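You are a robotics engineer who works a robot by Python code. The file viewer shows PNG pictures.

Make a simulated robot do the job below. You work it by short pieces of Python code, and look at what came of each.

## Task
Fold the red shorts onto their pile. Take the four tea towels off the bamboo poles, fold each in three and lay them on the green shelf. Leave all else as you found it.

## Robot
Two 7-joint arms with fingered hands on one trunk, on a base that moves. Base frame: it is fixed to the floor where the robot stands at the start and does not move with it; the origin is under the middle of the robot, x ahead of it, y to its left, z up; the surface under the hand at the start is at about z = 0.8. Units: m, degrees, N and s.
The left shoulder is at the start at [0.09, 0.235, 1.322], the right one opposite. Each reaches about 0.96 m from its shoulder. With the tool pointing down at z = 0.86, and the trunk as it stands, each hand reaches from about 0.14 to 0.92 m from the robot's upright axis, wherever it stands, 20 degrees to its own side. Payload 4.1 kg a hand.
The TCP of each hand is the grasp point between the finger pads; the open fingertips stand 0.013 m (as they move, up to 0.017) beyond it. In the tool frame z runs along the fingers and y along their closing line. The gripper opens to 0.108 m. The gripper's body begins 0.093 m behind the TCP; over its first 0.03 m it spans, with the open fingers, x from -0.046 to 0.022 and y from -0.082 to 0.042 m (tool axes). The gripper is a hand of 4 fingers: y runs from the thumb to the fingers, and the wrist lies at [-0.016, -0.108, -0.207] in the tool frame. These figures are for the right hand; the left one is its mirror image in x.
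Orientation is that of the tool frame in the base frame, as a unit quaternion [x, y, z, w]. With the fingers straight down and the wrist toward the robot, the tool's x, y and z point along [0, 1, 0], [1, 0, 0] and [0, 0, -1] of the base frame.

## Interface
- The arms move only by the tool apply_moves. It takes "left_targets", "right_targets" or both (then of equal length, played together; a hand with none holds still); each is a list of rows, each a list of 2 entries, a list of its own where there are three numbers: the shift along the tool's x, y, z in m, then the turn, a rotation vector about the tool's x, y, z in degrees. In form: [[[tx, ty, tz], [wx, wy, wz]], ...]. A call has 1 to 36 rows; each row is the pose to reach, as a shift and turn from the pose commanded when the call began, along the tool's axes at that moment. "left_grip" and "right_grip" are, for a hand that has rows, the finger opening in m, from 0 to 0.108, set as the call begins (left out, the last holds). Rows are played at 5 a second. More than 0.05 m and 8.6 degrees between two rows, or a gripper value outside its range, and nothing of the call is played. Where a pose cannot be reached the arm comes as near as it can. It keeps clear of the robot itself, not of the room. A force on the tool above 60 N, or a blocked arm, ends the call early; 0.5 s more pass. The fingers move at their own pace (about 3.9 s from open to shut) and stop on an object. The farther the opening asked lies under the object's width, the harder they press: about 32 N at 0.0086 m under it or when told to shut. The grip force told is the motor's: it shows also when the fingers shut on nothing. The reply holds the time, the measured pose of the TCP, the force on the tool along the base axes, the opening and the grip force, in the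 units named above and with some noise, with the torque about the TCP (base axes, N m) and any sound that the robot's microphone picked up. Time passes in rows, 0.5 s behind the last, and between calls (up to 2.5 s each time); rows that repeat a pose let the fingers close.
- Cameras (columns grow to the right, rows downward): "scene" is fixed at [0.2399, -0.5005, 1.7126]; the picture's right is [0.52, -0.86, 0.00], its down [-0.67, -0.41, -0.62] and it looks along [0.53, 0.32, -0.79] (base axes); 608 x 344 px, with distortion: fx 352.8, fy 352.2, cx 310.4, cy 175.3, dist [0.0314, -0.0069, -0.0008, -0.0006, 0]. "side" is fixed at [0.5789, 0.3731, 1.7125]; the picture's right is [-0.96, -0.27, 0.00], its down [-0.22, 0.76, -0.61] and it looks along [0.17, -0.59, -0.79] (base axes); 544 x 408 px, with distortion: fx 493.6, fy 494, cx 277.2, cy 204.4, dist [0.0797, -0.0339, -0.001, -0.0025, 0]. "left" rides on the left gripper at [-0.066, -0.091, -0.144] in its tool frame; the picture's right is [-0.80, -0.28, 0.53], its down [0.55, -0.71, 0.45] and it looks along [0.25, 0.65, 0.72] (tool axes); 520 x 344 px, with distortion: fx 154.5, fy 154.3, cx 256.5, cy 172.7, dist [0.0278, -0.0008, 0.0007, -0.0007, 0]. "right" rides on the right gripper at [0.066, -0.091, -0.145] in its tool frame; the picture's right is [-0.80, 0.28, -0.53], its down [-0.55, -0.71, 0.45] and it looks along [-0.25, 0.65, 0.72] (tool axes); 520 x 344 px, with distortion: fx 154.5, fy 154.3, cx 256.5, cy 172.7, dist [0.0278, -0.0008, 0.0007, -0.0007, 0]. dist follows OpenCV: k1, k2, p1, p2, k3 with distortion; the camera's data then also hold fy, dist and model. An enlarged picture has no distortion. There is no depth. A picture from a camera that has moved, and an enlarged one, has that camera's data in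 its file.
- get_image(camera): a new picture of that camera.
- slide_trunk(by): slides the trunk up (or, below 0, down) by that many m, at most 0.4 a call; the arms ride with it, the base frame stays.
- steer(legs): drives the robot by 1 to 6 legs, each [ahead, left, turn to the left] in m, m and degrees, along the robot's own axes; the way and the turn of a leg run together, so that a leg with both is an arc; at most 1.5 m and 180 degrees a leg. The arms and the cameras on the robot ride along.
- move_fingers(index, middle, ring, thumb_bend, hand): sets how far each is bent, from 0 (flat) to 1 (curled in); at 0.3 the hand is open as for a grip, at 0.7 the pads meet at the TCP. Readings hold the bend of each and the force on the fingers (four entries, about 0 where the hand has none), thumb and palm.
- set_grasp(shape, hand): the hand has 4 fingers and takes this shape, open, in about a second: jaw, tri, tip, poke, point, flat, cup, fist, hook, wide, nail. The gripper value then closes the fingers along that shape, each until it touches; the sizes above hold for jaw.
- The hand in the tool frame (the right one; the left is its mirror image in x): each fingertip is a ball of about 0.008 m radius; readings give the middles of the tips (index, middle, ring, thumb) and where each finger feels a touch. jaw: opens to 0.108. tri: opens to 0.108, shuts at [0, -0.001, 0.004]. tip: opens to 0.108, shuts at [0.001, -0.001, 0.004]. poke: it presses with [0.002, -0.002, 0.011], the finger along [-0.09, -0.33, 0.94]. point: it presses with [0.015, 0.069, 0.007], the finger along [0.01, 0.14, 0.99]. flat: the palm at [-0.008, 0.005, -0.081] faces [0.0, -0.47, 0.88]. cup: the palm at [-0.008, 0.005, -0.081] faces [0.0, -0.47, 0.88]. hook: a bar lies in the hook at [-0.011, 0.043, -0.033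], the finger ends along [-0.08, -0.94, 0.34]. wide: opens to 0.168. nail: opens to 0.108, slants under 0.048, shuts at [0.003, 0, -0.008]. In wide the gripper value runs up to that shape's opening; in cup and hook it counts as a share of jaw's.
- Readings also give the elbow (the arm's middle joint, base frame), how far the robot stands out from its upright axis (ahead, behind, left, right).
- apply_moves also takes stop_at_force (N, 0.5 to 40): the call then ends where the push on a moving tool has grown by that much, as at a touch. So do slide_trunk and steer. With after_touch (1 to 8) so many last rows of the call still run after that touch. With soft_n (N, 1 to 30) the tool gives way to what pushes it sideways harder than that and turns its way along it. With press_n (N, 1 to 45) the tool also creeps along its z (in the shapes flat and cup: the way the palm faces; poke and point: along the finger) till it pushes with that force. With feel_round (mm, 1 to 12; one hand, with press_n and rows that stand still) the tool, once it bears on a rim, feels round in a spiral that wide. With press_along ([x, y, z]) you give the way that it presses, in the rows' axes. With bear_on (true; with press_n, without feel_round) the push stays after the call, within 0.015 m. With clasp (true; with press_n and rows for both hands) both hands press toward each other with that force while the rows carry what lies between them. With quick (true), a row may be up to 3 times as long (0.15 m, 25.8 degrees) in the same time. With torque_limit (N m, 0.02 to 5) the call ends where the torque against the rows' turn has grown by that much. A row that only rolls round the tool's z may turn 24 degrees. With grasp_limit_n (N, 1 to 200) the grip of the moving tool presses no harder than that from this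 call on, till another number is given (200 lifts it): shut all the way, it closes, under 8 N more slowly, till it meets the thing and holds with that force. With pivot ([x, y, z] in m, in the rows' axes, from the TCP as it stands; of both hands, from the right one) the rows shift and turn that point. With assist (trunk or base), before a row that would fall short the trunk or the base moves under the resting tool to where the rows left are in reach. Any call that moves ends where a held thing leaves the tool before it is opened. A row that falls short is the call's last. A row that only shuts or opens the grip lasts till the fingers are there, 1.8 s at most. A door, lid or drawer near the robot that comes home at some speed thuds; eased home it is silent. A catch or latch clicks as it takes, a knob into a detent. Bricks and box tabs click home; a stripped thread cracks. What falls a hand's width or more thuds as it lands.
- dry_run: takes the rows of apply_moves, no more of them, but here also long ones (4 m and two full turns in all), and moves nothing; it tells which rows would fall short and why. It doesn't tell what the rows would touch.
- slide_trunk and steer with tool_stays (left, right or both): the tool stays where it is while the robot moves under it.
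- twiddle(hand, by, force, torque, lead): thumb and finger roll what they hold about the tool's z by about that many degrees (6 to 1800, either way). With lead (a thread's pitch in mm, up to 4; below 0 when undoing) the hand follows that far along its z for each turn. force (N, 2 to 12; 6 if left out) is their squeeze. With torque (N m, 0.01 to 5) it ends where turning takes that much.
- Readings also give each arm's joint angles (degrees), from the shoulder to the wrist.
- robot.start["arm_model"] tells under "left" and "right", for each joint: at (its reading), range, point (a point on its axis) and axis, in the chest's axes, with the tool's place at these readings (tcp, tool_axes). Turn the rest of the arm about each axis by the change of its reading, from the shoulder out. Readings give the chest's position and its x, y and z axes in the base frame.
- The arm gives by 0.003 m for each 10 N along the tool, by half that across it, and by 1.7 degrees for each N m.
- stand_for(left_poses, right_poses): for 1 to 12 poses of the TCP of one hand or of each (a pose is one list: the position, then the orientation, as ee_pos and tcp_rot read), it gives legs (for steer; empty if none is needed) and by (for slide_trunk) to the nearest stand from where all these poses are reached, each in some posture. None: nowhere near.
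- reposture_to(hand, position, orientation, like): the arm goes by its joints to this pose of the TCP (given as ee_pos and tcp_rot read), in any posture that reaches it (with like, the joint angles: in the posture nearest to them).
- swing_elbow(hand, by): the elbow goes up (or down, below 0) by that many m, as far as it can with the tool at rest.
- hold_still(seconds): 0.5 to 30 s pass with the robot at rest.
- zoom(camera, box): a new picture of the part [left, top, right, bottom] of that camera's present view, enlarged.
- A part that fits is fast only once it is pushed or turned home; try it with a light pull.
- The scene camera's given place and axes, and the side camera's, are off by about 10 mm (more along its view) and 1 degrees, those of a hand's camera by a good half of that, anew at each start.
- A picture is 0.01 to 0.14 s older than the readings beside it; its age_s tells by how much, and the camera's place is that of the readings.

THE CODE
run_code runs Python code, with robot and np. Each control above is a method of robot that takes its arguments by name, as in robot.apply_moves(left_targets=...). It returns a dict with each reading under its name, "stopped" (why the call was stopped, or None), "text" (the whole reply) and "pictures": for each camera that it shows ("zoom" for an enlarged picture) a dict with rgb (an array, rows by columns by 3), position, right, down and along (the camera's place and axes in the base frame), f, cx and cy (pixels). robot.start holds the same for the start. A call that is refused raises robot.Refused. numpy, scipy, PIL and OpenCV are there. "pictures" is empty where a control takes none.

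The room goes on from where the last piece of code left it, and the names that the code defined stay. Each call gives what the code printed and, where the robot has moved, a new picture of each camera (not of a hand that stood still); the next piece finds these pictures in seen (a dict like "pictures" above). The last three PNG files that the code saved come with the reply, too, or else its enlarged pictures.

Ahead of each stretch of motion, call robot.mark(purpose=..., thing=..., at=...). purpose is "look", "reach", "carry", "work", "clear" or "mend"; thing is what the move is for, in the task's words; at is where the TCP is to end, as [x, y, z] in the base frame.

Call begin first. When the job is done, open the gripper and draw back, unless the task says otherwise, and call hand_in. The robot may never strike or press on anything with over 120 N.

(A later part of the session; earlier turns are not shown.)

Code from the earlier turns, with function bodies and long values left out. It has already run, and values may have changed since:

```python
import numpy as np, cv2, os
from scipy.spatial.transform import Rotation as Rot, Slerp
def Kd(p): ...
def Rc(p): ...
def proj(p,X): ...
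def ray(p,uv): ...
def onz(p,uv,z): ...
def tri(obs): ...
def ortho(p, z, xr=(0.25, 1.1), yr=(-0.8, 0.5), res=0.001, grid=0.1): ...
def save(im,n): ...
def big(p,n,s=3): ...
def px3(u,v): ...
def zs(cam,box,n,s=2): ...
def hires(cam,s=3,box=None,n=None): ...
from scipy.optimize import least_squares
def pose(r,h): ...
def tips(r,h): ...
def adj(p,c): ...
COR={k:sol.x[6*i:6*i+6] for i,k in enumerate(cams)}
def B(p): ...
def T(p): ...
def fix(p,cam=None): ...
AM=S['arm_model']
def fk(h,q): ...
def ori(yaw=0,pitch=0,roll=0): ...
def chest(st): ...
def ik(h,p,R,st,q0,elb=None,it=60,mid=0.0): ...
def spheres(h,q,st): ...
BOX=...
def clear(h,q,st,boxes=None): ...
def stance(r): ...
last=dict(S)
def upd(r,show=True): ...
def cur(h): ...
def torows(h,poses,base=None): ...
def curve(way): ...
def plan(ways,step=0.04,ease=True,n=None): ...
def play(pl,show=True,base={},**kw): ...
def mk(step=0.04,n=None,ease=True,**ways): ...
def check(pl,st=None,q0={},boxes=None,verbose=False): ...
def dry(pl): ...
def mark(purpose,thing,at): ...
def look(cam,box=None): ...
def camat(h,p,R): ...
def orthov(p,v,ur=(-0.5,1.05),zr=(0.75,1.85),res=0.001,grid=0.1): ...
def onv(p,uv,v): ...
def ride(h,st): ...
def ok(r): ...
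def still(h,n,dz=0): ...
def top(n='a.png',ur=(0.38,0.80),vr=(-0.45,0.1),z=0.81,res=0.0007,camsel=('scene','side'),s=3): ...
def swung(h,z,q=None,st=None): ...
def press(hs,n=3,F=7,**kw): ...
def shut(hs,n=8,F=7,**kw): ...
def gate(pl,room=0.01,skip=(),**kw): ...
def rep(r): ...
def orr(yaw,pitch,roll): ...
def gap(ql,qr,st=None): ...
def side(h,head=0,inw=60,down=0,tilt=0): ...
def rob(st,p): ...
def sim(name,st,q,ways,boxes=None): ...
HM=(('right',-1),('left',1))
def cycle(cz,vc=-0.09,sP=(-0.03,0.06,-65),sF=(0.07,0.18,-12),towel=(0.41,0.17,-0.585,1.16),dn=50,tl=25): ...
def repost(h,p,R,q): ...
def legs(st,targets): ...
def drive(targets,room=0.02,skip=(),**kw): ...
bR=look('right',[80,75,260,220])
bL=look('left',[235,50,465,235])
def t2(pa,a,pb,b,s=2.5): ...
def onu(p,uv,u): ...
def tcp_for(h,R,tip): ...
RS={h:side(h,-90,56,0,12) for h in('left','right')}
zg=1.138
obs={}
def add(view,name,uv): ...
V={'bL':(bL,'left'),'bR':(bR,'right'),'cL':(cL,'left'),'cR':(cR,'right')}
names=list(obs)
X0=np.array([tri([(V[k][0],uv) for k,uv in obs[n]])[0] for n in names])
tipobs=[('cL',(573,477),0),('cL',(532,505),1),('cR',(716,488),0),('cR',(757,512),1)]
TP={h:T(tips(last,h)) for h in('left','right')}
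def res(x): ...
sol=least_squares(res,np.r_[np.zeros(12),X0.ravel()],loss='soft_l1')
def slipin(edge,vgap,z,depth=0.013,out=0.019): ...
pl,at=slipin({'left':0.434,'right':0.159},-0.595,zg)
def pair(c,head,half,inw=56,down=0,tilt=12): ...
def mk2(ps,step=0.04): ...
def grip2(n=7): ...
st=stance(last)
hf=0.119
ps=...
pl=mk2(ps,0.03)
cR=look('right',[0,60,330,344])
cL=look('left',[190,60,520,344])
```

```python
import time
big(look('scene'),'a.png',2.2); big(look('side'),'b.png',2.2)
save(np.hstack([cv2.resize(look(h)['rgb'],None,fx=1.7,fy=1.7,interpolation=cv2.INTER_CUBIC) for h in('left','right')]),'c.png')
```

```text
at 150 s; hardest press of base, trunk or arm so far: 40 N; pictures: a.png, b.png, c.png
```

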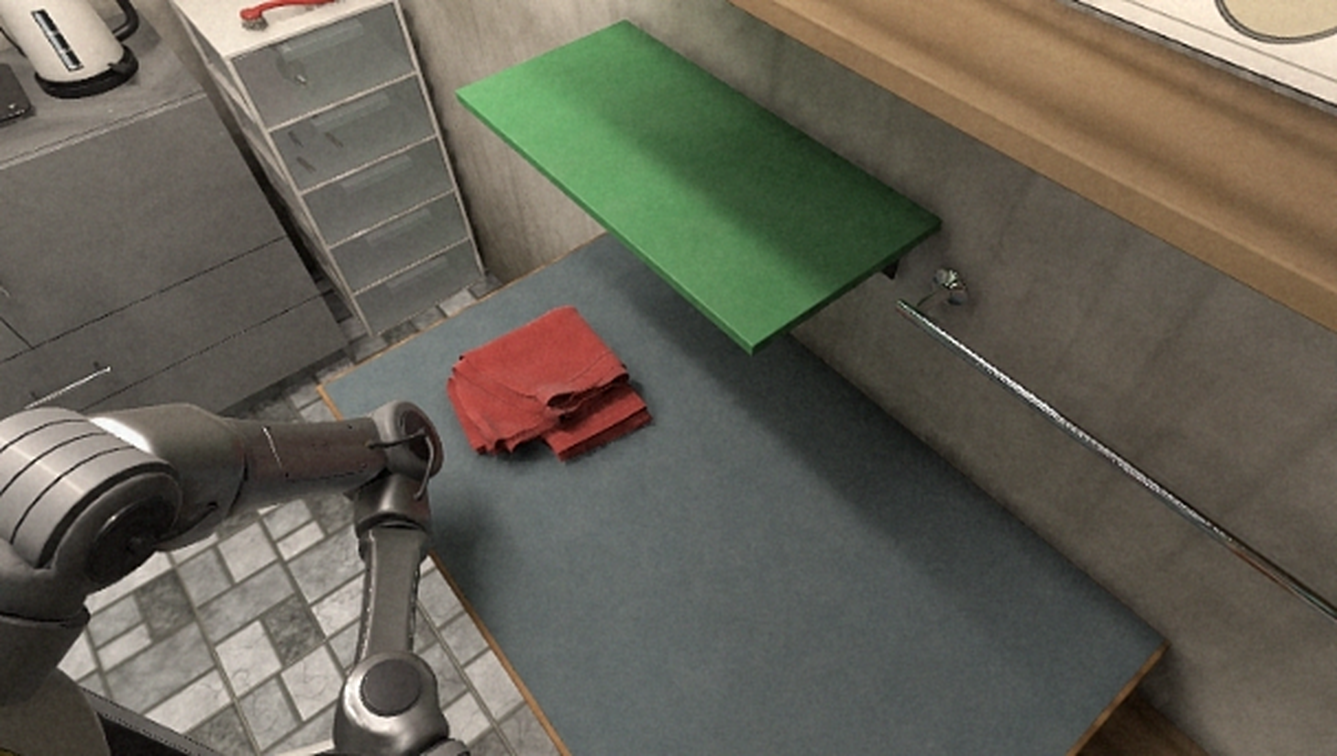

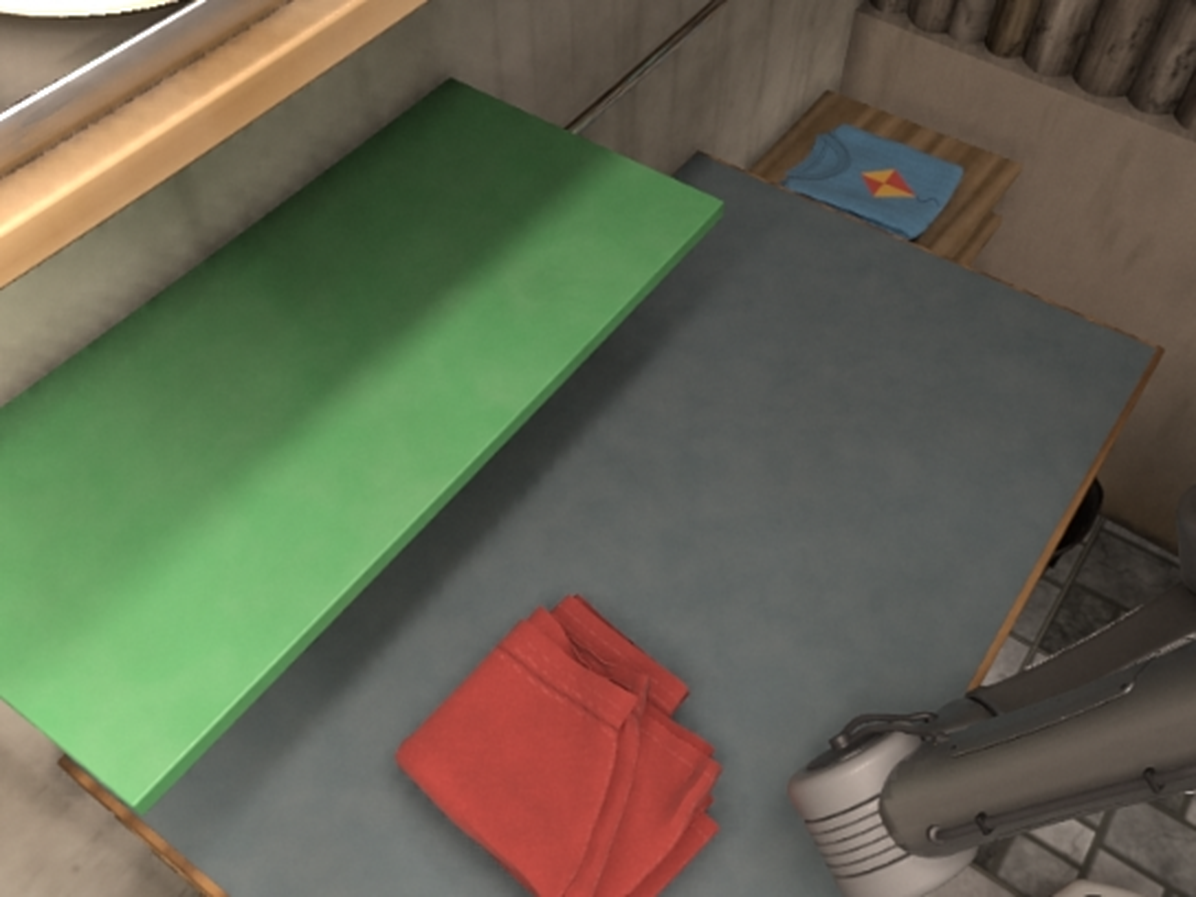

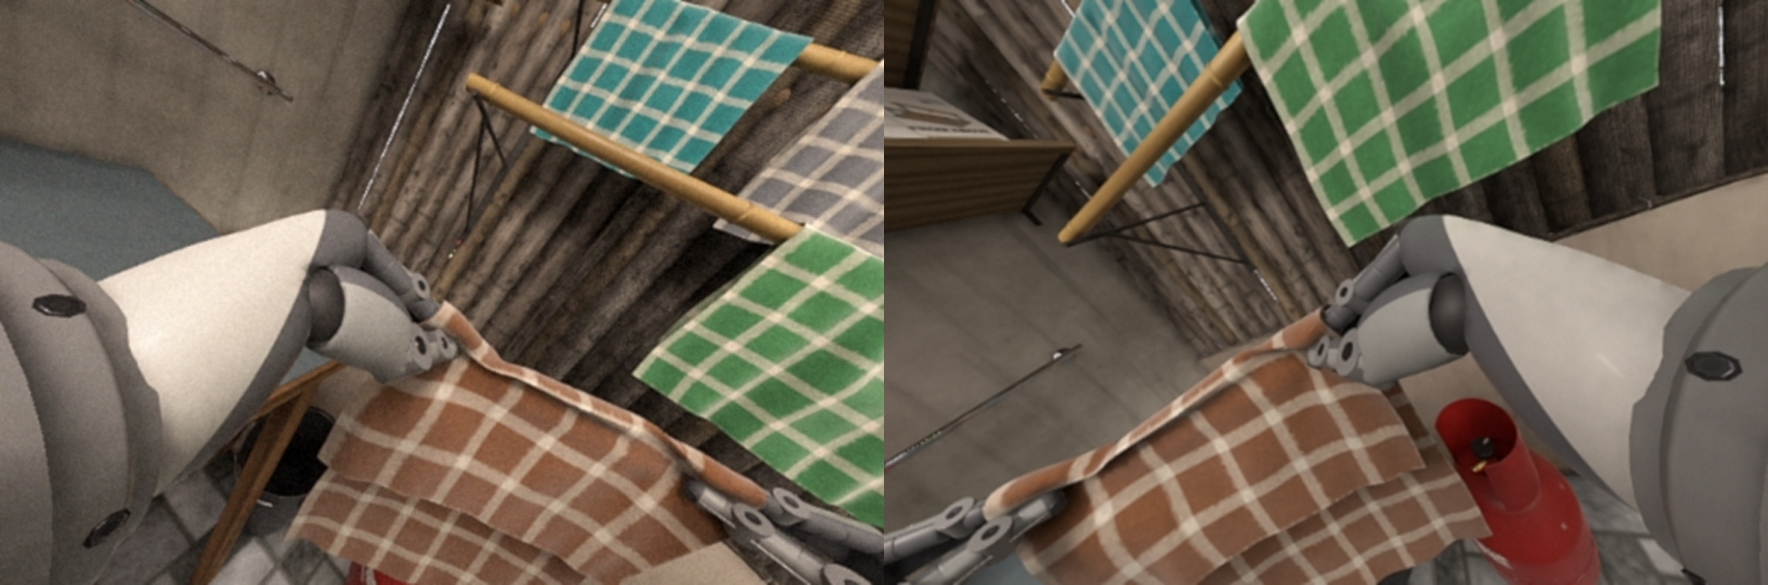

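```python
st=stance(last); print(st)
sF=(0.07,0.18,-12,st[3]); vc=-0.09
def both(ps): return {h:[p[h] for p in ps] for h in('left','right')}
CARRY=(0.445,-0.17,1.0)
q={h:np.array(last[h+'_joint angles']) for h,m in HM}
q=sim('carry pose',st,q,both([pair(rob(st,CARRY),st[2]+12,0.119,tilt=22)]))
print(rob(sF,CARRY))
for h,m in HM: print(h,'elbow',spheres(h,q[h],sF)[3][0],clear(h,q[h],sF))
bxs=[k for k in BOX if k!='tow1']
q=sim('lay',sF,q,both([pair((0.56,vc,0.965),0,0.119,down=15,tilt=22),pair((0.65,vc,0.905),0,0.119,down=35,tilt=24),pair((0.745,vc,0.84),0,0.119,down=50,tilt=25)]),bxs)
for h,m in HM:
    print(h,'elbow',spheres(h,q[h],sF)[3][0])
    R=side(h,0,56,50,25); print(R.as_matrix().round(2)); print(np.array([0.745,vc+0.119*m,0.84])+R.apply(np.array(last[h+'_fingertips'])))
    print([(n,round(a[2]-r,3)) for a,r,n in spheres(h,q[h],sF)])
```

```text
(np.float64(-0.021986260198063334), np.float64(0.058519606650276244), -68.30000000000001, np.float64(1.2494999999999998))
-- carry pose
left 7 rows; least room (np.float64(0.04), 'elbow', 'table', 1) err 0.0 end q [-10.   4. -62. 122. -71. -58. 126.]
right 7 rows; least room (np.float64(0.039), 'knuckle', 'tow1', 6) err 0.0 end q [-21.  50.  -5. 117. -55.  12. 167.]
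[ 0.4699 -0.0788  1.    ]
right elbow [-0.0676 -0.3277  1.0141] (np.float64(0.158), 'cap', 'table')
left elbow [0.135  0.4112 0.8686] (np.float64(0.157), 'knuckle', 'pile')
-- lay
left 10 rows; least room (np.float64(0.026), 'knuckle', 'table', 9) err 0.0 end q [ 27.  -4. -22.  87.  -0. -76. 103.]
right 10 rows; least room (np.float64(0.026), 'knuckle', 'table', 9) err 0.0 end q [  78.   50. -129.   70.   21.   13.  170.]
right elbow [ 0.3802 -0.3337  1.2397]
[[ 0.69  0.71  0.09]
 [ 0.42 -0.51  0.75]
 [ 0.58 -0.48 -0.65]]
[[ 0.7533 -0.2022  0.8423]
 [ 0.739  -0.2107  0.8309]
 [ 0.7269 -0.2202  0.8237]
 [ 0.7422 -0.2036  0.8412]]
[('upper', np.float64(1.199)), ('upper', np.float64(1.192)), ('upper', np.float64(1.185)), ('elbow', np.float64(1.165)), ('fore', np.float64(1.118)), ('fore', np.float64(1.072)), ('fore', np.float64(1.027)), ('fore', np.float64(0.981)), ('cap', np.float64(0.923)), ('wrist', np.float64(0.958)), ('wrist', np.float64(0.97)), ('wrist', np.float64(0.934)), ('cam', np.float64(0.989)), ('palm', np.float64(0.887)), ('palm', np.float64(0.849)), ('knuckle', np.float64(0.826)), ('thumb', np.float64(0.879))]
left elbow [0.3643 0.3092 0.9195]
[[-0.69  0.71  0.09]
 [ 0.42  0.51 -0.75]
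 [-0.58 -0.48 -0.65]]
[[0.7554 0.0229 0.8411]
 [0.7417 0.0282 0.8307]
 [0.7256 0.0414 0.8226]
 [0.7431 0.0231 0.8421]]
[('upper', np.float64(1.092)), ('upper', np.float64(1.009)), ('upper', np.float64(0.926)), ('elbow', np.float64(0.845)), ('fore', np.float64(0.883)), ('fore', np.float64(0.904)), ('fore', np.float64(0.924)), ('fore', np.float64(0.944)), ('cap', np.float64(0.956)), ('wrist', np.float64(0.958)), ('wrist', np.float64(0.97)), ('wrist', np.float64(0.934)), ('cam', np.float64(0.989)), ('palm', np.float64(0.887)), ('palm', np.float64(0.849)), ('knuckle', np.float64(0.826)), ('thumb', np.float64(0.879))]
at 150 s; hardest press of base, trunk or arm so far: 40 N; pictures: none, as the robot has not moved
```

```python
def ev(st,q,ways,boxes=None,step=0.05):
    W={}
    for h,w in ways.items():
        c,Rch=chest(st); t,Rm,_,_=fk(h,q[h]); W[h]=[(c+Rch.apply(t),Rch*Rot.from_matrix(Rm))]+w
    pl=plan(W,step); out=dict(q); s=''
    for h,ps in pl.items():
        qq=q[h]; rg=np.array(AM[h]['range']); worst=(9,); we=0; mm=(999,0)
        for p,R in ps:
            qq,ep,er=ik(h,p,R,st,qq,it=20); worst=min(worst,clear(h,qq,st,boxes)); we=max(we,ep)
            mg=np.minimum(qq-rg[:,0],rg[:,1]-qq); mm=min(mm,(round(float(mg.min())),int(mg.argmin())+1))
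        out[h]=qq; e=spheres(h,qq,st)[3][0]
        s+=f" | {h[0]} room {worst[0]:.3f} {worst[1]}-{worst[2]} err {we:.3f} lim {mm} elb {np.round(e,2)} q {np.round(qq).astype(int)}"
    return out,s
print(AM['right']['range'])
def table_cycle(sF,vc=-0.09,inw=56,dn=50,tl=25,ty=22):
    st=stance(last); sF=tuple(sF)+(st[3],)
    c,Rch=chest(sF); cr=Rch.inv().apply(np.array([0.48,vc,0])-[c[0],c[1],0]); cr[2]=1.0
    print('==',sF,vc,inw,dn,tl,'carry',cr.round(3))
    q={h:np.array(last[h+'_joint angles']) for h,m in HM}
    q,s=ev(st,q,both([pair(rob(st,cr),st[2]-sF[2],0.119,tilt=ty)])); print('carry',s)
    q,s=ev(sF,q,both([pair((0.56,vc,0.965),0,0.119,inw,dn*.3,tl),pair((0.64,vc,0.905),0,0.119,inw,dn*.7,tl),pair((0.725,vc,0.84),0,0.119,inw,dn,tl)]),bxs); print('lay',s)
    q,s=ev(sF,q,{h:[((0.715,vc+0.17*m,0.86),side(h,0,inw,dn,tl)),((0.60,vc+0.15*m,0.90),ori(0,0,20*m)),((0.45,vc+0.11*m,0.815),ori(0,3))] for h,m in HM},bxs); print('hem',s)
    q,s=ev(sF,q,{h:[((0.6,vc+0.11*m,0.93),ori(0,-5)),((0.745,vc+0.11*m,0.82),ori(0,-10))] for h,m in HM},bxs); print('fold',s)
    q,s=ev(sF,q,{h:[((0.62,vc+0.11*m,0.95),ori(0,20)),((0.62,vc+0.03+0.11*m,1.25),ori(0,50)),((0.77,0.1+0.11*m,1.345),ori(0,60)),((0.94,0.14+0.11*m,1.34),ori(0,60)),((0.80,0.14+0.11*m,1.19),ori(0,50))] for h,m in HM},bxs); print('up',s)
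for sF in [(0.07,0.18,-12),(0.07,0.10,-12),(0.07,0.05,0),(0.07,0.05,-10)]:
    table_cycle(sF)
```

```text
[[-66.0, 170.0], [-23.0, 147.0], [-147.0, 147.0], [2.0, 144.0], [-164.0, 164.0], [-115.0, 115.0], [-172.0, 172.0]]
== (0.07, 0.18, -12, np.float64(1.2494999999999998)) -0.09 56 50 25 carry [ 0.457 -0.179  1.   ]
carry  | l room 0.036 elbow-table err 0.000 lim (7, 4) elb [0.21 0.11 0.87] q [ -7   3 -62 120 -70 -59 126] | r room 0.025 knuckle-tow1 err 0.000 lim (2, 7) elb [-0.52 -0.12  1.01] q [-20  50  -5 115 -54  14 167]
lay  | l room 0.026 knuckle-table err 0.000 lim (17, 2) elb [0.35 0.31 0.91] q [ 24  -5 -23  90  -2 -78 103] | r room 0.026 knuckle-table err 0.000 lim (2, 7) elb [ 0.36 -0.35  1.24] q [  77   54 -127   75   18   10  170]
hem  | r room 0.036 knuckle-table err 0.058 lim (2, 3) elb [ 0.26 -0.42  1.27] q [  74   73 -138  125  -25  -47  131] | l room 0.019 knuckle-pile2 err 0.015 lim (2, 6) elb [0.21 0.32 0.88] q [   5   -7  -63  104  -38 -100   65]
fold  | r room 0.044 knuckle-table err 0.007 lim (2, 3) elb [ 0.45 -0.24  1.3 ] q [  93   36 -145   79   52   -6   96] | l room 0.041 knuckle-table err 0.000 lim (4, 6) elb [0.42 0.24 0.98] q [ 41  -9 -24  65  -8 -85  49]
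up  | r room 0.029 thumb-shelf err 0.000 lim (6, 4) elb [ 0.42 -0.28  1.31] q [ 90  45 -97 108  -6 -68 115] | l room 0.029 thumb-shelf err 0.000 lim (11, 6) elb [0.44 0.39 0.96] q [ 34  11 -15 119 -27 -74  32]
== (0.07, 0.1, -12, np.float64(1.2494999999999998)) -0.09 56 50 25 carry [ 0.441 -0.101  1.   ]
carry  | l room 0.045 elbow-table err 0.000 lim (7, 4) elb [0.25 0.18 0.88] q [-13  13 -57 130 -67 -55 125] | r room 0.069 knuckle-tow1 err 0.000 lim (2, 7) elb [-0.53 -0.15  1.03] q [-16  56 -21 124 -58  -5 170]
lay  | l room 0.026 knuckle-table err 0.000 lim (14, 4) elb [0.36 0.32 0.9 ] q [ 21   8 -26 100   8 -79 106] | r room 0.010 elbow-pole1 err 0.000 lim (2, 7) elb [ 0.38 -0.42  1.24] q [  78   51 -120   87   40   -6  149]
hem  | r room 0.036 knuckle-table err 0.000 lim (2, 3) elb [ 0.34 -0.45  1.26] q [  79   58 -144  131  -19  -63  136] | l room 0.019 knuckle-pile2 err 0.022 lim (2, 6) elb [0.52 0.32 1.04] q [  54   22 -105  128   13 -113  132]
fold  | r room 0.042 knuckle-table err 0.002 lim (2, 3) elb [ 0.46 -0.28  1.3 ] q [  95   30 -145   82   45  -11  109] | l room 0.041 knuckle-table err 0.000 lim (2, 6) elb [0.56 0.35 1.12] q [ 64  31 -84  89  41 -72  94]
up  | r room 0.029 thumb-shelf err 0.001 lim (2, 4) elb [ 0.46 -0.28  1.37] q [ 103   34 -109  105    2  -74  126] | l room 0.029 thumb-shelf err 0.039 lim (2, 4) elb [0.48 0.54 1.42] q [ 108   74 -132  127   -8  -78  133]
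== (0.07, 0.05, 0, np.float64(1.2494999999999998)) -0.09 56 50 25 carry [ 0.41 -0.14  1.  ]
carry  | l room 0.037 elbow-table err 0.000 lim (7, 4) elb [0.29 0.15 0.88] q [ -8  17 -60 131 -57 -51 122] | r room 0.118 knuckle-tow1 err 0.000 lim (2, 7) elb [-0.54 -0.05  1.04] q [-32  51 -12 131 -64 -11 170]
lay  | l room 0.026 knuckle-table err 0.000 lim (13, 4) elb [0.35 0.33 0.93] q [ 29  11 -37  95  16 -75 108] | r room -0.003 elbow-pole1 err 0.000 lim (2, 7) elb [ 0.37 -0.49  1.18] q [ 53  66 -87 102  42 -26 134]
hem  | r room -0.008 elbow-pole1 err 0.000 lim (5, 4) elb [ 0.33 -0.51  1.17] q [  49   70 -117  138  -18  -74  120] | l room 0.019 knuckle-pile2 err 0.008 lim (2, 6) elb [0.39 0.36 0.97] q [  39   20  -94  125   -3 -109  104]
fold  | r room -0.012 elbow-pole1 err 0.010 lim (2, 4) elb [ 0.47 -0.41  1.24] q [  76   54 -111   96   45  -39   88] | l room 0.041 knuckle-table err 0.000 lim (4, 6) elb [0.48 0.32 1.06] q [ 56  16 -68  79  32 -77  74]
up  | r room -0.012 elbow-pole1 err 0.095 lim (2, 4) elb [ 0.52 -0.31  1.3 ] q [ 89  43 -94 112   0 -85 111] | l room 0.029 thumb-shelf err 0.023 lim (2, 6) elb [0.41 0.48 1.04] q [ 40  38 -32 117 -11 -67  58]
== (0.07, 0.05, -10, np.float64(1.2494999999999998)) -0.09 56 50 25 carry [ 0.428 -0.067  1.   ]
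carry  | l room 0.046 elbow-table err 0.000 lim (7, 4) elb [0.28 0.21 0.89] q [-16  19 -54 134 -63 -51 126] | r room 0.099 knuckle-tow1 err 0.000 lim (2, 7) elb [-0.53 -0.17  1.05] q [-12  60 -32 129 -59 -19 170]
lay  | l room 0.026 knuckle-table err 0.000 lim (9, 4) elb [0.36 0.33 0.91] q [ 21  17 -30 103  15 -77 109] | r room 0.004 elbow-pole1 err 0.000 lim (5, 7) elb [ 0.37 -0.47  1.2 ] q [  67   53 -101   94   46  -21  135]
hem  | r room 0.009 elbow-pole1 err 0.000 lim (9, 4) elb [ 0.35 -0.49  1.21] q [  69   57 -131  134  -13  -71  127] | l room 0.019 knuckle-pile2 err 0.012 lim (2, 6) elb [0.48 0.34 1.02] q [  47   28 -103  131    4 -113  123]
fold  | r room 0.007 elbow-pole1 err 0.000 lim (7, 4) elb [ 0.47 -0.35  1.28] q [  90   35 -129   87   52  -26   95] | l room 0.041 knuckle-table err 0.000 lim (2, 6) elb [0.54 0.34 1.1 ] q [ 59  34 -79  92  38 -74  88]
up  | r room 0.015 elbow-pole1 err 0.029 lim (2, 4) elb [ 0.48 -0.29  1.36] q [ 102   30 -106  104    5  -78  122] | l room 0.029 thumb-shelf err 0.062 lim (2, 4) elb [0.44 0.54 1.39] q [ 100   81 -124  126  -12  -71  129]
at 150 s; hardest press of base, trunk or arm so far: 40 N; pictures: none, as the robot has not moved
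```

```python
def ev2(st,q,ways,boxes=None,step=0.06):
    W={}
    for h,w in ways.items():
        c,Rch=chest(st); t,Rm,_,_=fk(h,q[h]); W[h]=[(c+Rch.apply(t),Rch*Rot.from_matrix(Rm))]+w
    pl=plan(W,step,ease=False); out=dict(q); M={}
    for h,ps in pl.items():
        qq=q[h]; rg=np.array(AM[h]['range']); worst=(9,); we=0; mm=(999,0)
        for p,R in ps:
            qq,ep,er=ik(h,p,R,st,qq,it=12); we=max(we,ep)
            S=spheres(h,qq,st)[:12]; C=np.array([s[0] for s in S]); r=np.array([s[1] for s in S])
            for k in boxes or BOX:
                lo,hi=BOX[k]; d=np.linalg.norm(np.maximum(np.maximum(np.array(lo)-C,C-np.array(hi)),0),axis=1)-r
                worst=min(worst,(round(float(d.min()),3),S[int(d.argmin())][2],k))
            mg=np.minimum(qq-rg[:,0],rg[:,1]-qq); mm=min(mm,(round(float(mg.min())),int(mg.argmin())+1))
        out[h]=qq; M[h]=(worst,round(float(we),3),mm,round(float(spheres(h,qq,st)[3][0][2]),2))
    return out,M
def tc(sF,vc,de,inw=56,dn=50,tl=25,show=False,hands=('left','right')):
    q={}
    for h in hands:
        p,R=pair((0.48,vc,1.0),0,0.119,inw,tilt=22)[h]
        q[h],ep,er=ik(h,p,R,sF,[0,30,-30,130,-30,-40,130],elb=sF[3]-de,it=120)
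        if show: print(h,np.round(q[h]),round(ep,3),spheres(h,q[h],sF)[3][0])
    sel=lambda w:{h:w[h] for h in hands}
    Ms=[]
    q,M=ev2(sF,q,sel(both([pair((0.56,vc,0.965),0,0.119,inw,dn*.3,tl),pair((0.64,vc,0.905),0,0.119,inw,dn*.7,tl),pair((0.725,vc,0.84),0,0.119,inw,dn,tl)])),bxs); Ms.append(M)
    if show: print('lay',M,{h:np.round(q[h]) for h in q})
    q,M=ev2(sF,q,sel({h:[((0.715,vc+0.17*m,0.86),side(h,0,inw,dn,tl)),((0.60,vc+0.15*m,0.90),ori(0,0,20*m)),((0.455,vc+0.11*m,0.815),ori(0,3))] for h,m in HM}),bxs); Ms.append(M)
    if show: print('hem',M,{h:np.round(q[h]) for h in q})
    q,M=ev2(sF,q,sel({h:[((0.6,vc+0.11*m,0.93),ori(0,-3)),((0.745,vc+0.11*m,0.82),ori(0,-8))] for h,m in HM}),bxs); Ms.append(M)
    if show: print('fold',M,{h:np.round(q[h]) for h in q})
    return q,Ms
t0=time.time()
for cz in (1.25,1.33,1.40):
  for u in (0.0,0.06):
    for dv,hd in ((0,0),(0.1,-12),(0.17,-12),(0.27,-25)):
        for de in (0.30,):
            q,Ms=tc((u,-0.12+dv,hd,cz),-0.12,de)
            print(cz,u,dv,hd,de,*[(h[0],min(M[h][0] for M in Ms),max(M[h][1] for M in Ms),min(M[h][2] for M in Ms),Ms[-1][h][3]) for h in('left','right')])
print(time.time()-t0)
```

```text
1.25 0.0 0 0 0.3 ('l', (0.051, 'wrist', 'shelf'), 0.0, (12, 4), 1.14) ('r', (-0.031, 'elbow', 'pole1'), 0.0, (11, 4), 1.14)
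1.25 0.0 0.1 -12 0.3 ('l', (0.051, 'wrist', 'shelf'), 0.0, (11, 4), 1.12) ('r', (-0.032, 'elbow', 'pole1'), 0.0, (16, 4), 1.16)
1.25 0.0 0.17 -12 0.3 ('l', (0.051, 'wrist', 'shelf'), 0.0, (12, 6), 1.13) ('r', (0.031, 'elbow', 'pole1'), 0.0, (17, 4), 1.12)
1.25 0.0 0.27 -25 0.3 ('l', (0.051, 'wrist', 'shelf'), 0.002, (2, 6), 1.12) ('r', (-0.06, 'wrist', 'table'), 1.172, (2, 1), 0.98)
1.25 0.06 0 0 0.3 ('l', (0.051, 'wrist', 'shelf'), 0.0, (4, 4), 1.11) ('r', (-0.012, 'elbow', 'brace2'), 0.0, (4, 4), 1.11)
1.25 0.06 0.1 -12 0.3 ('l', (0.051, 'wrist', 'shelf'), 0.0, (4, 4), 1.11) ('r', (-0.016, 'elbow', 'pole1'), 0.0, (8, 4), 1.13)
1.25 0.06 0.17 -12 0.3 ('l', (0.051, 'wrist', 'shelf'), 0.0, (5, 6), 1.14) ('r', (0.072, 'elbow', 'pole1'), 0.0, (9, 4), 1.08)
1.25 0.06 0.27 -25 0.3 ('l', (0.037, 'elbow', 'pile'), 0.002, (2, 6), 1.15) ('r', (0.134, 'wrist', 'table'), 0.0, (20, 4), 1.09)
1.33 0.0 0 0 0.3 ('l', (0.051, 'wrist', 'shelf'), 0.0, (21, 7), 1.21) ('r', (-0.069, 'elbow', 'pole1'), 0.0, (22, 4), 1.21)
1.33 0.0 0.1 -12 0.3 ('l', (0.051, 'wrist', 'shelf'), 0.0, (15, 7), 1.19) ('r', (-0.017, 'elbow', 'pole1'), 0.172, (2, 3), 1.31)
1.33 0.0 0.17 -12 0.3 ('l', (0.051, 'wrist', 'shelf'), 0.0, (9, 7), 1.2) ('r', (0.009, 'elbow', 'pole1'), 0.158, (2, 3), 1.3)
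1.33 0.0 0.27 -25 0.3 ('l', (0.051, 'wrist', 'shelf'), 0.0, (4, 7), 1.19) ('r', (-0.06, 'wrist', 'table'), 0.633, (2, 3), 1.24)
1.33 0.06 0 0 0.3 ('l', (0.051, 'wrist', 'shelf'), 0.0, (14, 4), 1.18) ('r', (-0.062, 'elbow', 'pole1'), 0.0, (14, 4), 1.19)
1.33 0.06 0.1 -12 0.3 ('l', (0.051, 'wrist', 'shelf'), 0.0, (12, 6), 1.18) ('r', (-0.021, 'elbow', 'pole1'), 0.0, (12, 3), 1.29)
1.33 0.06 0.17 -12 0.3 ('l', (0.051, 'wrist', 'shelf'), 0.0, (5, 7), 1.21) ('r', (-0.017, 'elbow', 'pole1'), 0.007, (2, 3), 1.3)
1.33 0.06 0.27 -25 0.3 ('l', (0.051, 'wrist', 'shelf'), 0.0, (2, 7), 1.19) ('r', (0.072, 'elbow', 'pole1'), 0.054, (2, 3), 1.23)
1.4 0.0 0 0 0.3 ('l', (0.051, 'wrist', 'shelf'), 0.0, (13, 7), 1.25) ('r', (-0.048, 'elbow', 'pole1'), 0.0, (14, 7), 1.25)
1.4 0.0 0.1 -12 0.3 ('l', (0.051, 'wrist', 'shelf'), 0.0, (5, 7), 1.24) ('r', (0.017, 'elbow', 'pole1'), 0.005, (11, 3), 1.21)
1.4 0.0 0.17 -12 0.3 ('l', (0.051, 'wrist', 'shelf'), 0.0, (2, 7), 1.24) ('r', (0.014, 'elbow', 'pole1'), 0.009, (14, 4), 1.21)
1.4 0.0 0.27 -25 0.3 ('l', (0.051, 'wrist', 'shelf'), 0.0, (2, 7), 1.22) ('r', (0.113, 'wrist', 'shelf'), 0.296, (2, 3), 1.28)
1.4 0.06 0 0 0.3 ('l', (0.051, 'wrist', 'shelf'), 0.0, (17, 7), 1.23) ('r', (-0.075, 'elbow', 'pole1'), 0.0, (18, 7), 1.23)
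1.4 0.06 0.1 -12 0.3 ('l', (0.051, 'wrist', 'shelf'), 0.0, (4, 7), 1.24) ('r', (-0.027, 'elbow', 'pole1'), 0.0, (29, 4), 1.2)
1.4 0.06 0.17 -12 0.3 ('l', (0.051, 'wrist', 'shelf'), 0.001, (2, 7), 1.24) ('r', (0.035, 'elbow', 'pole1'), 0.0, (29, 4), 1.17)
1.4 0.06 0.27 -25 0.3 ('l', (0.051, 'wrist', 'shelf'), 0.001, (2, 7), 1.21) ('r', (0.102, 'elbow', 'pole1'), 0.194, (2, 3), 1.25)
5.750590085983276
at 150 s; hardest press of base, trunk or arm so far: 40 N; pictures: none, as the robot has not moved
```

```python
cz=1.25
for u in (0.01,0.05):
    for dv,hd in ((0.1,-5),(0.14,-8),(0.17,-12),(0.2,-8),(0.2,-15),(0.14,-18)):
        for de in (0.30,0.36):
            q,Ms=tc((u,-0.09+dv,hd,cz),-0.09,de)
            print(cz,u,dv,hd,de,*[(h[0],min(M[h][0] for M in Ms),max(M[h][1] for M in Ms),min(M[h][2] for M in Ms),Ms[-1][h][3]) for h in('left','right')])
st=stance(last)
for h,m in HM: print(h,spheres(h,np.array(last[h+'_joint angles']),st)[3][0])
```

```text
1.25 0.01 0.1 -5 0.3 ('l', (0.051, 'wrist', 'shelf'), 0.0, (13, 4), 1.13) ('r', (0.001, 'elbow', 'pole1'), 0.0, (11, 4), 1.14)
1.25 0.01 0.1 -5 0.36 ('l', (0.051, 'wrist', 'shelf'), 0.0, (6, 6), 1.06) ('r', (0.115, 'fore', 'table'), 0.0, (9, 4), 1.03)
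1.25 0.01 0.14 -8 0.3 ('l', (0.051, 'wrist', 'shelf'), 0.0, (13, 6), 1.13) ('r', (0.03, 'elbow', 'pole1'), 0.0, (12, 4), 1.12)
1.25 0.01 0.14 -8 0.36 ('l', (0.051, 'wrist', 'shelf'), 0.0, (4, 6), 1.06) ('r', (0.122, 'fore', 'table'), 0.0, (11, 4), 1.03)
1.25 0.01 0.17 -12 0.3 ('l', (0.051, 'wrist', 'shelf'), 0.0, (11, 6), 1.13) ('r', (0.057, 'elbow', 'pole1'), 0.0, (15, 4), 1.12)
1.25 0.01 0.17 -12 0.36 ('l', (0.051, 'wrist', 'shelf'), 0.002, (2, 6), 1.06) ('r', (0.131, 'fore', 'table'), 0.0, (14, 4), 1.04)
1.25 0.01 0.2 -8 0.3 ('l', (0.051, 'wrist', 'shelf'), 0.0, (13, 6), 1.13) ('r', (0.107, 'elbow', 'pole1'), 0.0, (14, 4), 1.08)
1.25 0.01 0.2 -8 0.36 ('l', (0.051, 'wrist', 'shelf'), 0.0, (4, 6), 1.07) ('r', (0.127, 'fore', 'table'), 0.0, (13, 4), 1.03)
1.25 0.01 0.2 -15 0.3 ('l', (0.051, 'wrist', 'shelf'), 0.0, (9, 6), 1.13) ('r', (0.093, 'elbow', 'pole1'), 0.0, (18, 4), 1.11)
1.25 0.01 0.2 -15 0.36 ('l', (0.051, 'wrist', 'shelf'), 0.006, (2, 6), 1.07) ('r', (0.125, 'cap', 'shelf'), 0.0, (17, 4), 1.05)
1.25 0.01 0.14 -18 0.3 ('l', (0.051, 'wrist', 'shelf'), 0.0, (7, 6), 1.12) ('r', (0.016, 'elbow', 'pole1'), 0.0, (19, 4), 1.16)
1.25 0.01 0.14 -18 0.36 ('l', (0.051, 'wrist', 'shelf'), 0.014, (2, 6), 1.05) ('r', (0.134, 'wrist', 'table'), 0.0, (17, 4), 1.07)
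1.25 0.05 0.1 -5 0.3 ('l', (0.051, 'wrist', 'shelf'), 0.0, (9, 4), 1.13) ('r', (0.024, 'elbow', 'pole1'), 0.0, (6, 4), 1.11)
1.25 0.05 0.1 -5 0.36 ('l', (0.051, 'wrist', 'shelf'), 0.008, (2, 6), 1.04) ('r', (0.092, 'elbow', 'table'), 0.0, (4, 4), 0.99)
1.25 0.05 0.14 -8 0.3 ('l', (0.051, 'wrist', 'shelf'), 0.0, (8, 6), 1.14) ('r', (0.056, 'elbow', 'pole1'), 0.0, (7, 4), 1.09)
1.25 0.05 0.14 -8 0.36 ('l', (0.051, 'wrist', 'shelf'), 0.011, (2, 6), 1.06) ('r', (0.104, 'fore', 'table'), 0.0, (6, 4), 1.0)
1.25 0.05 0.17 -12 0.3 ('l', (0.051, 'wrist', 'shelf'), 0.0, (6, 6), 1.14) ('r', (0.08, 'elbow', 'pole1'), 0.0, (10, 4), 1.09)
1.25 0.05 0.17 -12 0.36 ('l', (0.048, 'elbow', 'table'), 0.033, (2, 6), 0.96) ('r', (0.114, 'fore', 'table'), 0.0, (8, 4), 1.02)
1.25 0.05 0.2 -8 0.3 ('l', (0.051, 'wrist', 'shelf'), 0.0, (8, 6), 1.14) ('r', (0.13, 'elbow', 'pole1'), 0.0, (9, 4), 1.05)
1.25 0.05 0.2 -8 0.36 ('l', (0.051, 'wrist', 'shelf'), 0.008, (2, 6), 1.08) ('r', (0.112, 'fore', 'table'), 0.0, (8, 4), 1.01)
1.25 0.05 0.2 -15 0.3 ('l', (0.051, 'wrist', 'shelf'), 0.0, (5, 6), 1.13) ('r', (0.11, 'elbow', 'pole1'), 0.0, (12, 4), 1.08)
1.25 0.05 0.2 -15 0.36 ('l', (0.043, 'elbow', 'table'), 0.024, (2, 6), 0.95) ('r', (0.123, 'fore', 'table'), 0.0, (11, 4), 1.03)
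1.25 0.05 0.14 -18 0.3 ('l', (0.051, 'wrist', 'shelf'), 0.0, (3, 6), 1.12) ('r', (0.019, 'elbow', 'pole1'), 0.0, (13, 4), 1.14)
1.25 0.05 0.14 -18 0.36 ('l', (0.045, 'elbow', 'table'), 0.027, (2, 6), 1.09) ('r', (0.123, 'fore', 'table'), 0.0, (11, 4), 1.04)
right [-0.4493 -0.2362  0.9807]
left [0.4206 0.2293 0.9497]
at 150 s; hardest press of base, trunk or arm so far: 40 N; pictures: none, as the robot has not moved
```

```python
st=stance(last); vc=-0.09
def full(sF,cr,ez,verbose=True):
    sF=tuple(sF)+(st[3],)
    q={h:np.array(last[h+'_joint angles']) for h,m in HM}
    if ez: q['right']=swung('right',ez)
    q,M=ev2(st,q,both([pair(rob(st,cr),st[2]-sF[2],0.119,tilt=22)])); print('==',sF,rob(sF,cr),'\ncarry',M,{h:np.round(q[h]) for h in q})
    q,M=ev2(sF,q,both([pair((0.54,vc,0.965),0,0.119,56,15,25),pair((0.64,vc,0.905),0,0.119,56,35,25),pair((0.725,vc,0.84),0,0.119,56,50,25)]),bxs); print('lay',M,{h:np.round(q[h]) for h in q})
    q,M=ev2(sF,q,{h:[((0.715,vc+0.17*m,0.86),side(h,0,56,50,25)),((0.60,vc+0.15*m,0.90),ori(0,0,20*m)),((0.455,vc+0.11*m,0.815),ori(0,3))] for h,m in HM},bxs); print('hem',M,{h:np.round(q[h]) for h in q})
    q,M=ev2(sF,q,{h:[((0.6,vc+0.11*m,0.93),ori(0,-3)),((0.755,vc+0.11*m,0.82),ori(0,-5))] for h,m in HM},bxs); print('fold',M,{h:np.round(q[h]) for h in q})
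    q,M=ev2(sF,q,{h:[((0.66,vc+0.11*m,0.95),ori(0,20)),((0.58,vc+0.03+0.11*m,1.12),ori(0,40)),((0.58,vc+0.1+0.11*m,1.345),ori(0,60))] for h,m in HM},bxs); print('up',M,{h:np.round(q[h]) for h in q})
    return q
for ez in (None,0.91):
    full((-0.06,0.04,-4),(0.44,-0.10,1.0),ez)
```

```text
== (-0.06, 0.04, -4, np.float64(1.2494999999999998)) [ 0.372  -0.0904  1.    ] 
carry {'left': ((0.035, 'elbow', 'table'), 0.0, (8, 4), 0.88), 'right': ((0.203, 'wrist', 'tow1'), 0.0, (2, 7), 1.05)} {'right': array([-18.,  59., -27., 129., -60., -20., 170.]), 'left': array([ -8.,  20., -56., 132., -56., -52., 124.])}
lay {'left': ((0.093, 'wrist', 'pile'), 0.0, (14, 4), 1.0), 'right': ((0.019, 'elbow', 'pole1'), 0.011, (2, 3), 1.26)} {'right': array([  88.,   34., -145.,   68.,   75.,   12.,  143.]), 'left': array([ 43.,  16., -38.,  71.,  30., -61., 105.])}
hem {'right': ((0.069, 'elbow', 'pole1'), 0.019, (2, 3), 1.27), 'left': ((0.088, 'wrist', 'shelf'), 0.0, (14, 6), 0.98)} {'right': array([  83.,   53., -138.,  121.,   -3.,  -56.,  138.]), 'left': array([ 39.,  26., -77., 114.,   3., -95.,  92.])}
fold {'right': ((0.049, 'wrist', 'shelf'), 0.201, (2, 3), 1.29), 'left': ((0.056, 'wrist', 'shelf'), 0.0, (18, 6), 1.09)} {'right': array([  97.,   19., -145.,   62.,   65.,    7.,  114.]), 'left': array([ 64.,  10., -65.,  44.,  37., -58.,  59.])}
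up {'right': ((0.026, 'elbow', 'pole1'), 0.0, (10, 4), 1.4), 'left': ((0.077, 'wrist', 'shelf'), 0.0, (11, 4), 1.21)} {'right': array([101.,  64., -95., 133.,  -0., -84., 111.]), 'left': array([ 69.,  47., -53., 133.,  -8., -99.,  74.])}
== (-0.06, 0.04, -4, np.float64(1.2494999999999998)) [ 0.372  -0.0904  1.    ] 
carry {'left': ((0.035, 'elbow', 'table'), 0.0, (8, 4), 0.88), 'right': ((0.203, 'wrist', 'tow1'), 0.0, (7, 4), 0.99)} {'right': array([-22.,  46., -21., 134., -30., -17., 130.]), 'left': array([ -8.,  20., -56., 132., -56., -52., 124.])}
lay {'left': ((0.093, 'wrist', 'pile'), 0.0, (14, 4), 1.0), 'right': ((0.064, 'elbow', 'pole1'), 0.0, (13, 4), 1.15)} {'right': array([ 62.,  44., -81.,  68.,  78., -31.,  96.]), 'left': array([ 43.,  16., -38.,  71.,  30., -61., 105.])}
hem {'right': ((0.02, 'elbow', 'pole1'), 0.0, (22, 4), 1.17), 'left': ((0.089, 'wrist', 'shelf'), 0.0, (14, 6), 0.98)} {'right': array([  57.,   61., -104.,  122.,    3.,  -61.,  108.]), 'left': array([ 39.,  26., -77., 114.,   3., -95.,  92.])}
fold {'right': ((0.008, 'elbow', 'pole1'), 0.0, (20, 4), 1.18), 'left': ((0.056, 'wrist', 'shelf'), 0.0, (18, 6), 1.09)} {'right': array([  75.,   30., -104.,   55.,   70.,  -33.,   57.]), 'left': array([ 64.,  10., -65.,  44.,  37., -58.,  59.])}
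up {'right': ((0.005, 'elbow', 'pole1'), 0.0, (10, 4), 1.35), 'left': ((0.098, 'wrist', 'shelf'), 0.0, (11, 4), 1.21)} {'right': array([ 91.,  62., -82., 132.,  -1., -85., 102.]), 'left': array([ 69.,  47., -54., 133.,  -8., -99.,  75.])}
at 150 s; hardest press of base, trunk or arm so far: 40 N; pictures: none, as the robot has not moved
```

```python
def crof(sF,p):
    c,Rch=chest(tuple(sF)+(1.25,)); cr=Rch.inv().apply(np.array([p[0],p[1],0])-[c[0],c[1],0]); cr[2]=p[2]; return cr
for sF in [(-0.05,0.09,-10),(-0.04,0.12,-14)]:
    for ez in (0.90,0.875):
        full(sF,crof(sF,(0.37,vc,1.0)),ez)
```

```text
== (-0.05, 0.09, -10, np.float64(1.2494999999999998)) [ 0.37 -0.09  1.  ] 
carry {'left': ((0.044, 'elbow', 'table'), 0.0, (7, 4), 0.88), 'right': ((0.169, 'wrist', 'tow1'), 0.0, (7, 4), 1.0)} {'right': array([-19.,  49., -20., 132., -15., -12., 119.]), 'left': array([-11.,  14., -57., 130., -64., -55., 125.])}
lay {'left': ((0.085, 'fore', 'pile'), 0.0, (15, 4), 0.97), 'right': ((0.081, 'elbow', 'pole1'), 0.0, (16, 4), 1.15)} {'right': array([ 66.,  38., -82.,  59.,  92., -32.,  79.]), 'left': array([ 38.,  13., -28.,  75.,  21., -67., 105.])}
hem {'right': ((0.037, 'elbow', 'pole1'), 0.0, (25, 4), 1.18), 'left': ((0.089, 'wrist', 'shelf'), 0.0, (8, 6), 0.95)} {'right': array([  60.,   61., -106.,  119.,    3.,  -54.,  105.]), 'left': array([  33.,   21.,  -71.,  112.,   -3., -100.,   88.])}
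fold {'right': ((0.033, 'elbow', 'pole1'), 0.0, (24, 4), 1.18), 'left': ((0.056, 'wrist', 'shelf'), 0.0, (11, 6), 1.07)} {'right': array([  78.,   23., -108.,   46.,   85.,  -30.,   43.]), 'left': array([ 59.,  12., -56.,  51.,  28., -65.,  62.])}
up {'right': ((0.03, 'elbow', 'pole1'), 0.0, (13, 4), 1.36), 'left': ((0.098, 'wrist', 'shelf'), 0.0, (6, 6), 1.18)} {'right': array([ 92.,  63., -84., 130.,  -3., -77., 105.]), 'left': array([  66.,   41.,  -49.,  133.,  -14., -107.,   66.])}
== (-0.05, 0.09, -10, np.float64(1.2494999999999998)) [ 0.37 -0.09  1.  ] 
carry {'left': ((0.044, 'elbow', 'table'), 0.0, (7, 4), 0.88), 'right': ((0.169, 'wrist', 'tow1'), 0.0, (2, 4), 0.96)} {'right': array([-20.,  40., -14., 138.,  18., -21.,  83.]), 'left': array([-11.,  14., -57., 130., -64., -55., 125.])}
lay {'left': ((0.085, 'fore', 'pile'), 0.0, (15, 4), 0.97), 'right': ((0.134, 'wrist', 'table'), 0.0, (10, 4), 1.06)} {'right': array([ 51.,  28., -41.,  57.,  63., -53.,  71.]), 'left': array([ 38.,  13., -28.,  75.,  21., -67., 105.])}
hem {'right': ((0.118, 'elbow', 'pole1'), 0.0, (24, 4), 1.05), 'left': ((0.089, 'wrist', 'shelf'), 0.0, (8, 6), 0.95)} {'right': array([ 29.,  54., -64., 120.,  10., -63.,  71.]), 'left': array([  33.,   21.,  -71.,  112.,   -3., -100.,   88.])}
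fold {'right': ((0.097, 'elbow', 'pole1'), 0.0, (23, 4), 1.11), 'left': ((0.056, 'wrist', 'shelf'), 0.0, (11, 6), 1.07)} {'right': array([ 64.,  21., -67.,  43.,  56., -46.,  31.]), 'left': array([ 59.,  12., -56.,  51.,  28., -65.,  62.])}
up {'right': ((0.09, 'elbow', 'pole1'), 0.0, (14, 4), 1.19), 'left': ((0.098, 'wrist', 'shelf'), 0.0, (6, 6), 1.18)} {'right': array([ 65.,  46., -48., 129.,  -5., -80.,  72.]), 'left': array([  66.,   41.,  -49.,  133.,  -14., -107.,   66.])}
== (-0.04, 0.12, -14, np.float64(1.2494999999999998)) [ 0.37 -0.09  1.  ] 
carry {'left': ((0.043, 'elbow', 'table'), 0.0, (7, 4), 0.87), 'right': ((0.146, 'wrist', 'tow1'), 0.0, (7, 4), 1.01)} {'right': array([-15.,  52., -22., 129., -11.,  -8., 119.]), 'left': array([-13.,  11., -58., 129., -69., -57., 126.])}
lay {'left': ((0.076, 'fore', 'pile'), 0.0, (16, 4), 0.95), 'right': ((0.083, 'elbow', 'pole1'), 0.0, (19, 4), 1.16)} {'right': array([ 70.,  33., -87.,  51., 105., -32.,  67.]), 'left': array([ 34.,  11., -23.,  79.,  15., -70., 104.])}
hem {'right': ((0.053, 'elbow', 'pole1'), 0.0, (27, 3), 1.21), 'left': ((0.087, 'fore', 'pile'), 0.0, (4, 6), 0.93)} {'right': array([  67.,   60., -114.,  117.,    1.,  -48.,  110.]), 'left': array([  29.,   18.,  -67.,  112.,   -7., -103.,   86.])}
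fold {'right': ((0.06, 'elbow', 'pole1'), 0.0, (20, 3), 1.18), 'left': ((0.056, 'wrist', 'shelf'), 0.0, (7, 6), 1.05)} {'right': array([  80.,   16., -115.,   37.,  103.,  -28.,   29.]), 'left': array([ 55.,  14., -51.,  55.,  22., -69.,  63.])}
up {'right': ((0.055, 'elbow', 'pole1'), 0.0, (14, 4), 1.38), 'left': ((0.098, 'wrist', 'shelf'), 0.001, (2, 6), 1.16)} {'right': array([ 97.,  64., -90., 129.,  -5., -71., 110.]), 'left': array([  65.,   36.,  -46.,  134.,  -19., -112.,   59.])}
== (-0.04, 0.12, -14, np.float64(1.2494999999999998)) [ 0.37 -0.09  1.  ] 
carry {'left': ((0.043, 'elbow', 'table'), 0.0, (7, 4), 0.87), 'right': ((0.146, 'wrist', 'tow1'), 0.0, (2, 4), 0.98)} {'right': array([-17.,  45., -16., 136.,  23., -17.,  82.]), 'left': array([-13.,  11., -58., 129., -69., -57., 126.])}
lay {'left': ((0.076, 'fore', 'pile'), 0.0, (16, 4), 0.95), 'right': ((0.134, 'wrist', 'table'), 0.0, (13, 4), 1.08)} {'right': array([ 56.,  26., -46.,  50.,  70., -51.,  65.]), 'left': array([ 34.,  11., -23.,  79.,  15., -70., 104.])}
hem {'right': ((0.118, 'elbow', 'pole1'), 0.0, (26, 4), 1.06), 'left': ((0.087, 'fore', 'pile'), 0.0, (4, 6), 0.93)} {'right': array([ 33.,  55., -68., 118.,  12., -59.,  70.]), 'left': array([  29.,   18.,  -67.,  112.,   -7., -103.,   86.])}
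fold {'right': ((0.097, 'elbow', 'pole1'), 0.0, (25, 4), 1.12), 'left': ((0.056, 'wrist', 'shelf'), 0.0, (7, 6), 1.05)} {'right': array([ 68.,  16., -71.,  35.,  64., -43.,  24.]), 'left': array([ 55.,  14., -51.,  55.,  22., -69.,  63.])}
up {'right': ((0.09, 'elbow', 'pole1'), 0.0, (15, 4), 1.2), 'left': ((0.098, 'wrist', 'shelf'), 0.001, (2, 6), 1.16)} {'right': array([ 66.,  47., -50., 129.,  -4., -75.,  75.]), 'left': array([  65.,   36.,  -46.,  134.,  -19., -112.,   59.])}
at 150 s; hardest press of base, trunk or arm so far: 40 N; pictures: none, as the robot has not moved
```

```python
F=(-0.05,0.09,-10); CR=crof(F,(0.37,vc,1.0))
mark('carry','brown tea towel',(0.37,vc,1.0))
ok(upd(robot.swing_elbow(hand='right',by=-0.10)))
st=stance(last); print(spheres('right',np.array(last['right_joint angles']),st)[3][0])
gate(mk2([pair(rob(st,CR),st[2]-F[2],0.119,tilt=22)],0.04),room=0.02)
drive([F],room=0.02)
```

```text
t 151.9 | stance [ -0.021   0.059 -68.3     1.25 ]
  left [ 0.2775 -0.3087  1.0002] F [-2.2  3.9 -0.1] w 0.0 g 31.6 ff [0.0, 0.1, 0.1, 0.0, 0.0, 0.0] q [-13.  41. -38. 136. -43. -35. 133.]
  right [ 0.056  -0.3987  0.9995] F [ 1.7 -0.5 -2. ] w 0.0 g 31.8 ff [0.0, 0.0, 0.0, 0.0, 0.0, 0.0] q [-20.  11. -33. 140. -19. -35.  85.]
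[-0.3081 -0.0041  0.8864]
left 5 rows; least room [0.039, 'elbow', 'table', 1] err 0.0 end q [-11.  14. -57. 130. -64. -55. 125.]
right 5 rows; least room [0.07, 'knuckle', 'tow1', 4] err 0.0 end q [-20.  43. -16. 137.  10. -18.  92.]
t 154.6 | stance [ -0.023   0.059 -68.3     1.249]
  left [ 0.147  -0.332   0.9992] F [-0.3  0.8 -0.3] w 0.0 g 32.3 ff [0.0, 0.0, 0.0, 0.0, 0.1, 0.1] q [-12.  14. -57. 130. -64. -54. 125.]
  right [-0.0559 -0.4551  0.9992] F [ 2.5  0.9 -1.9] w 0.0 g 31.9 ff [0.0, 0.0, 0.1, 0.0, 0.0, 0.0] q [-20.  42. -17. 137.   9. -18.  92.]
drive: least room (np.float64(0.07), 'knuckle', 'tow1', 'right')
t 158.5 | stance [ -0.048   0.09  -11.      1.249]
  left [0.3733 0.0244 0.9996] F [-1.6  1.   0.2] w 0.0 g 32.1 ff [0.0, 0.0, 0.0, 0.1, 0.0, 0.0] q [-12.  14. -57. 131. -64. -54. 125.]
  right [ 0.3683 -0.2131  0.9992] F [ 0.5  2.  -1.9] w 0.0 g 31.9 ff [0.1, 0.0, 0.0, 0.0, 0.1, 0.1] q [-20.  42. -17. 137.   9. -18.  92.]
at 159 s; hardest press of base, trunk or arm so far: 40 N; pictures: scene, right, left, side
```

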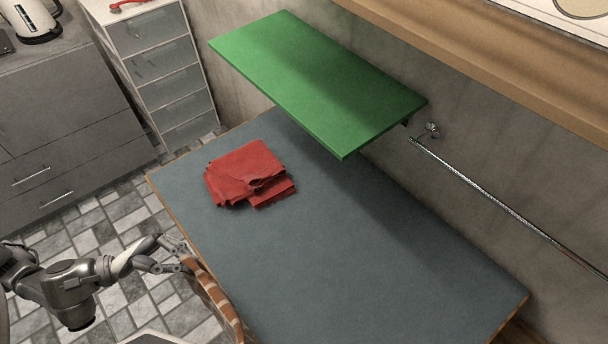

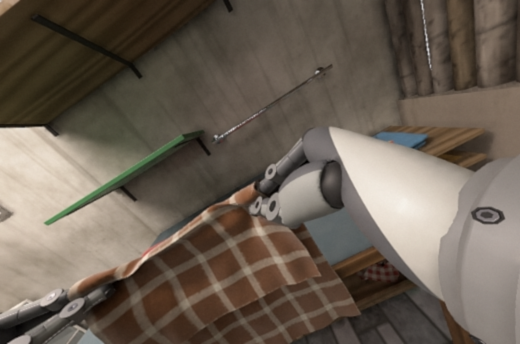

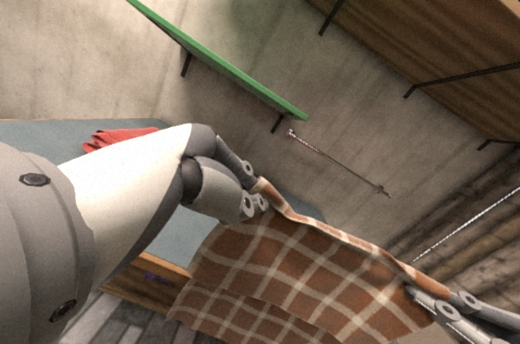

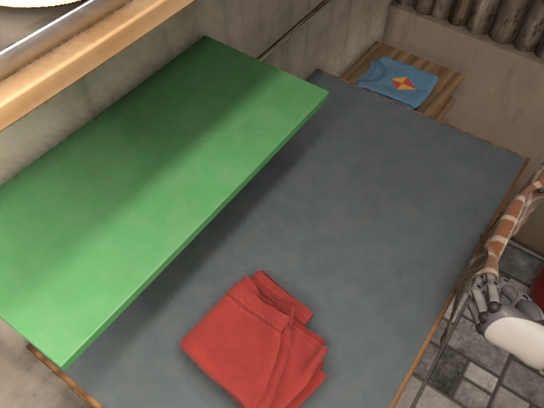

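```python
vc=-0.093
mark('work','brown tea towel',(0.72,vc,0.845))
pl=mk2([pair((0.52,vc,0.97),0,0.119,56,12,24),pair((0.63,vc,0.915),0,0.119,56,32,25),pair((0.72,vc,0.845),0,0.119,56,48,25)],0.032)
gate(pl,room=0.02,skip=['tow1'])
top('a.png',ur=(0.36,0.84),vr=(-0.32,0.14),z=0.805)
```

```text
left 14 rows; least room [0.031, 'knuckle', 'table', 13] err 0.0 end q [ 35.  14. -29.  79.  18. -67. 106.]
right 14 rows; least room [0.031, 'knuckle', 'table', 13] err 0.0 end q [ 52.  32. -49.  61.  66. -48.  75.]
t 162.1 | stance [ -0.043   0.09  -11.      1.249]
  left [0.7202 0.027  0.8453] F [-0.2  1.   0.4] w 0.0 g 32.4 ff [0.0, 0.0, 0.0, 0.0, 0.1, 0.0] q [ 34.  14. -28.  82.  18. -68. 106.]
  right [ 0.7208 -0.2114  0.8457] F [ 1.5  2.4 -1.5] w 0.0 g 31.4 ff [0.0, 0.0, 0.0, 0.1, 0.0, 0.0] q [ 50.  32. -46.  64.  64. -50.  76.]
at 162 s; hardest press of base, trunk or arm so far: 40 N; pictures: scene, right, left, side, a.png
```

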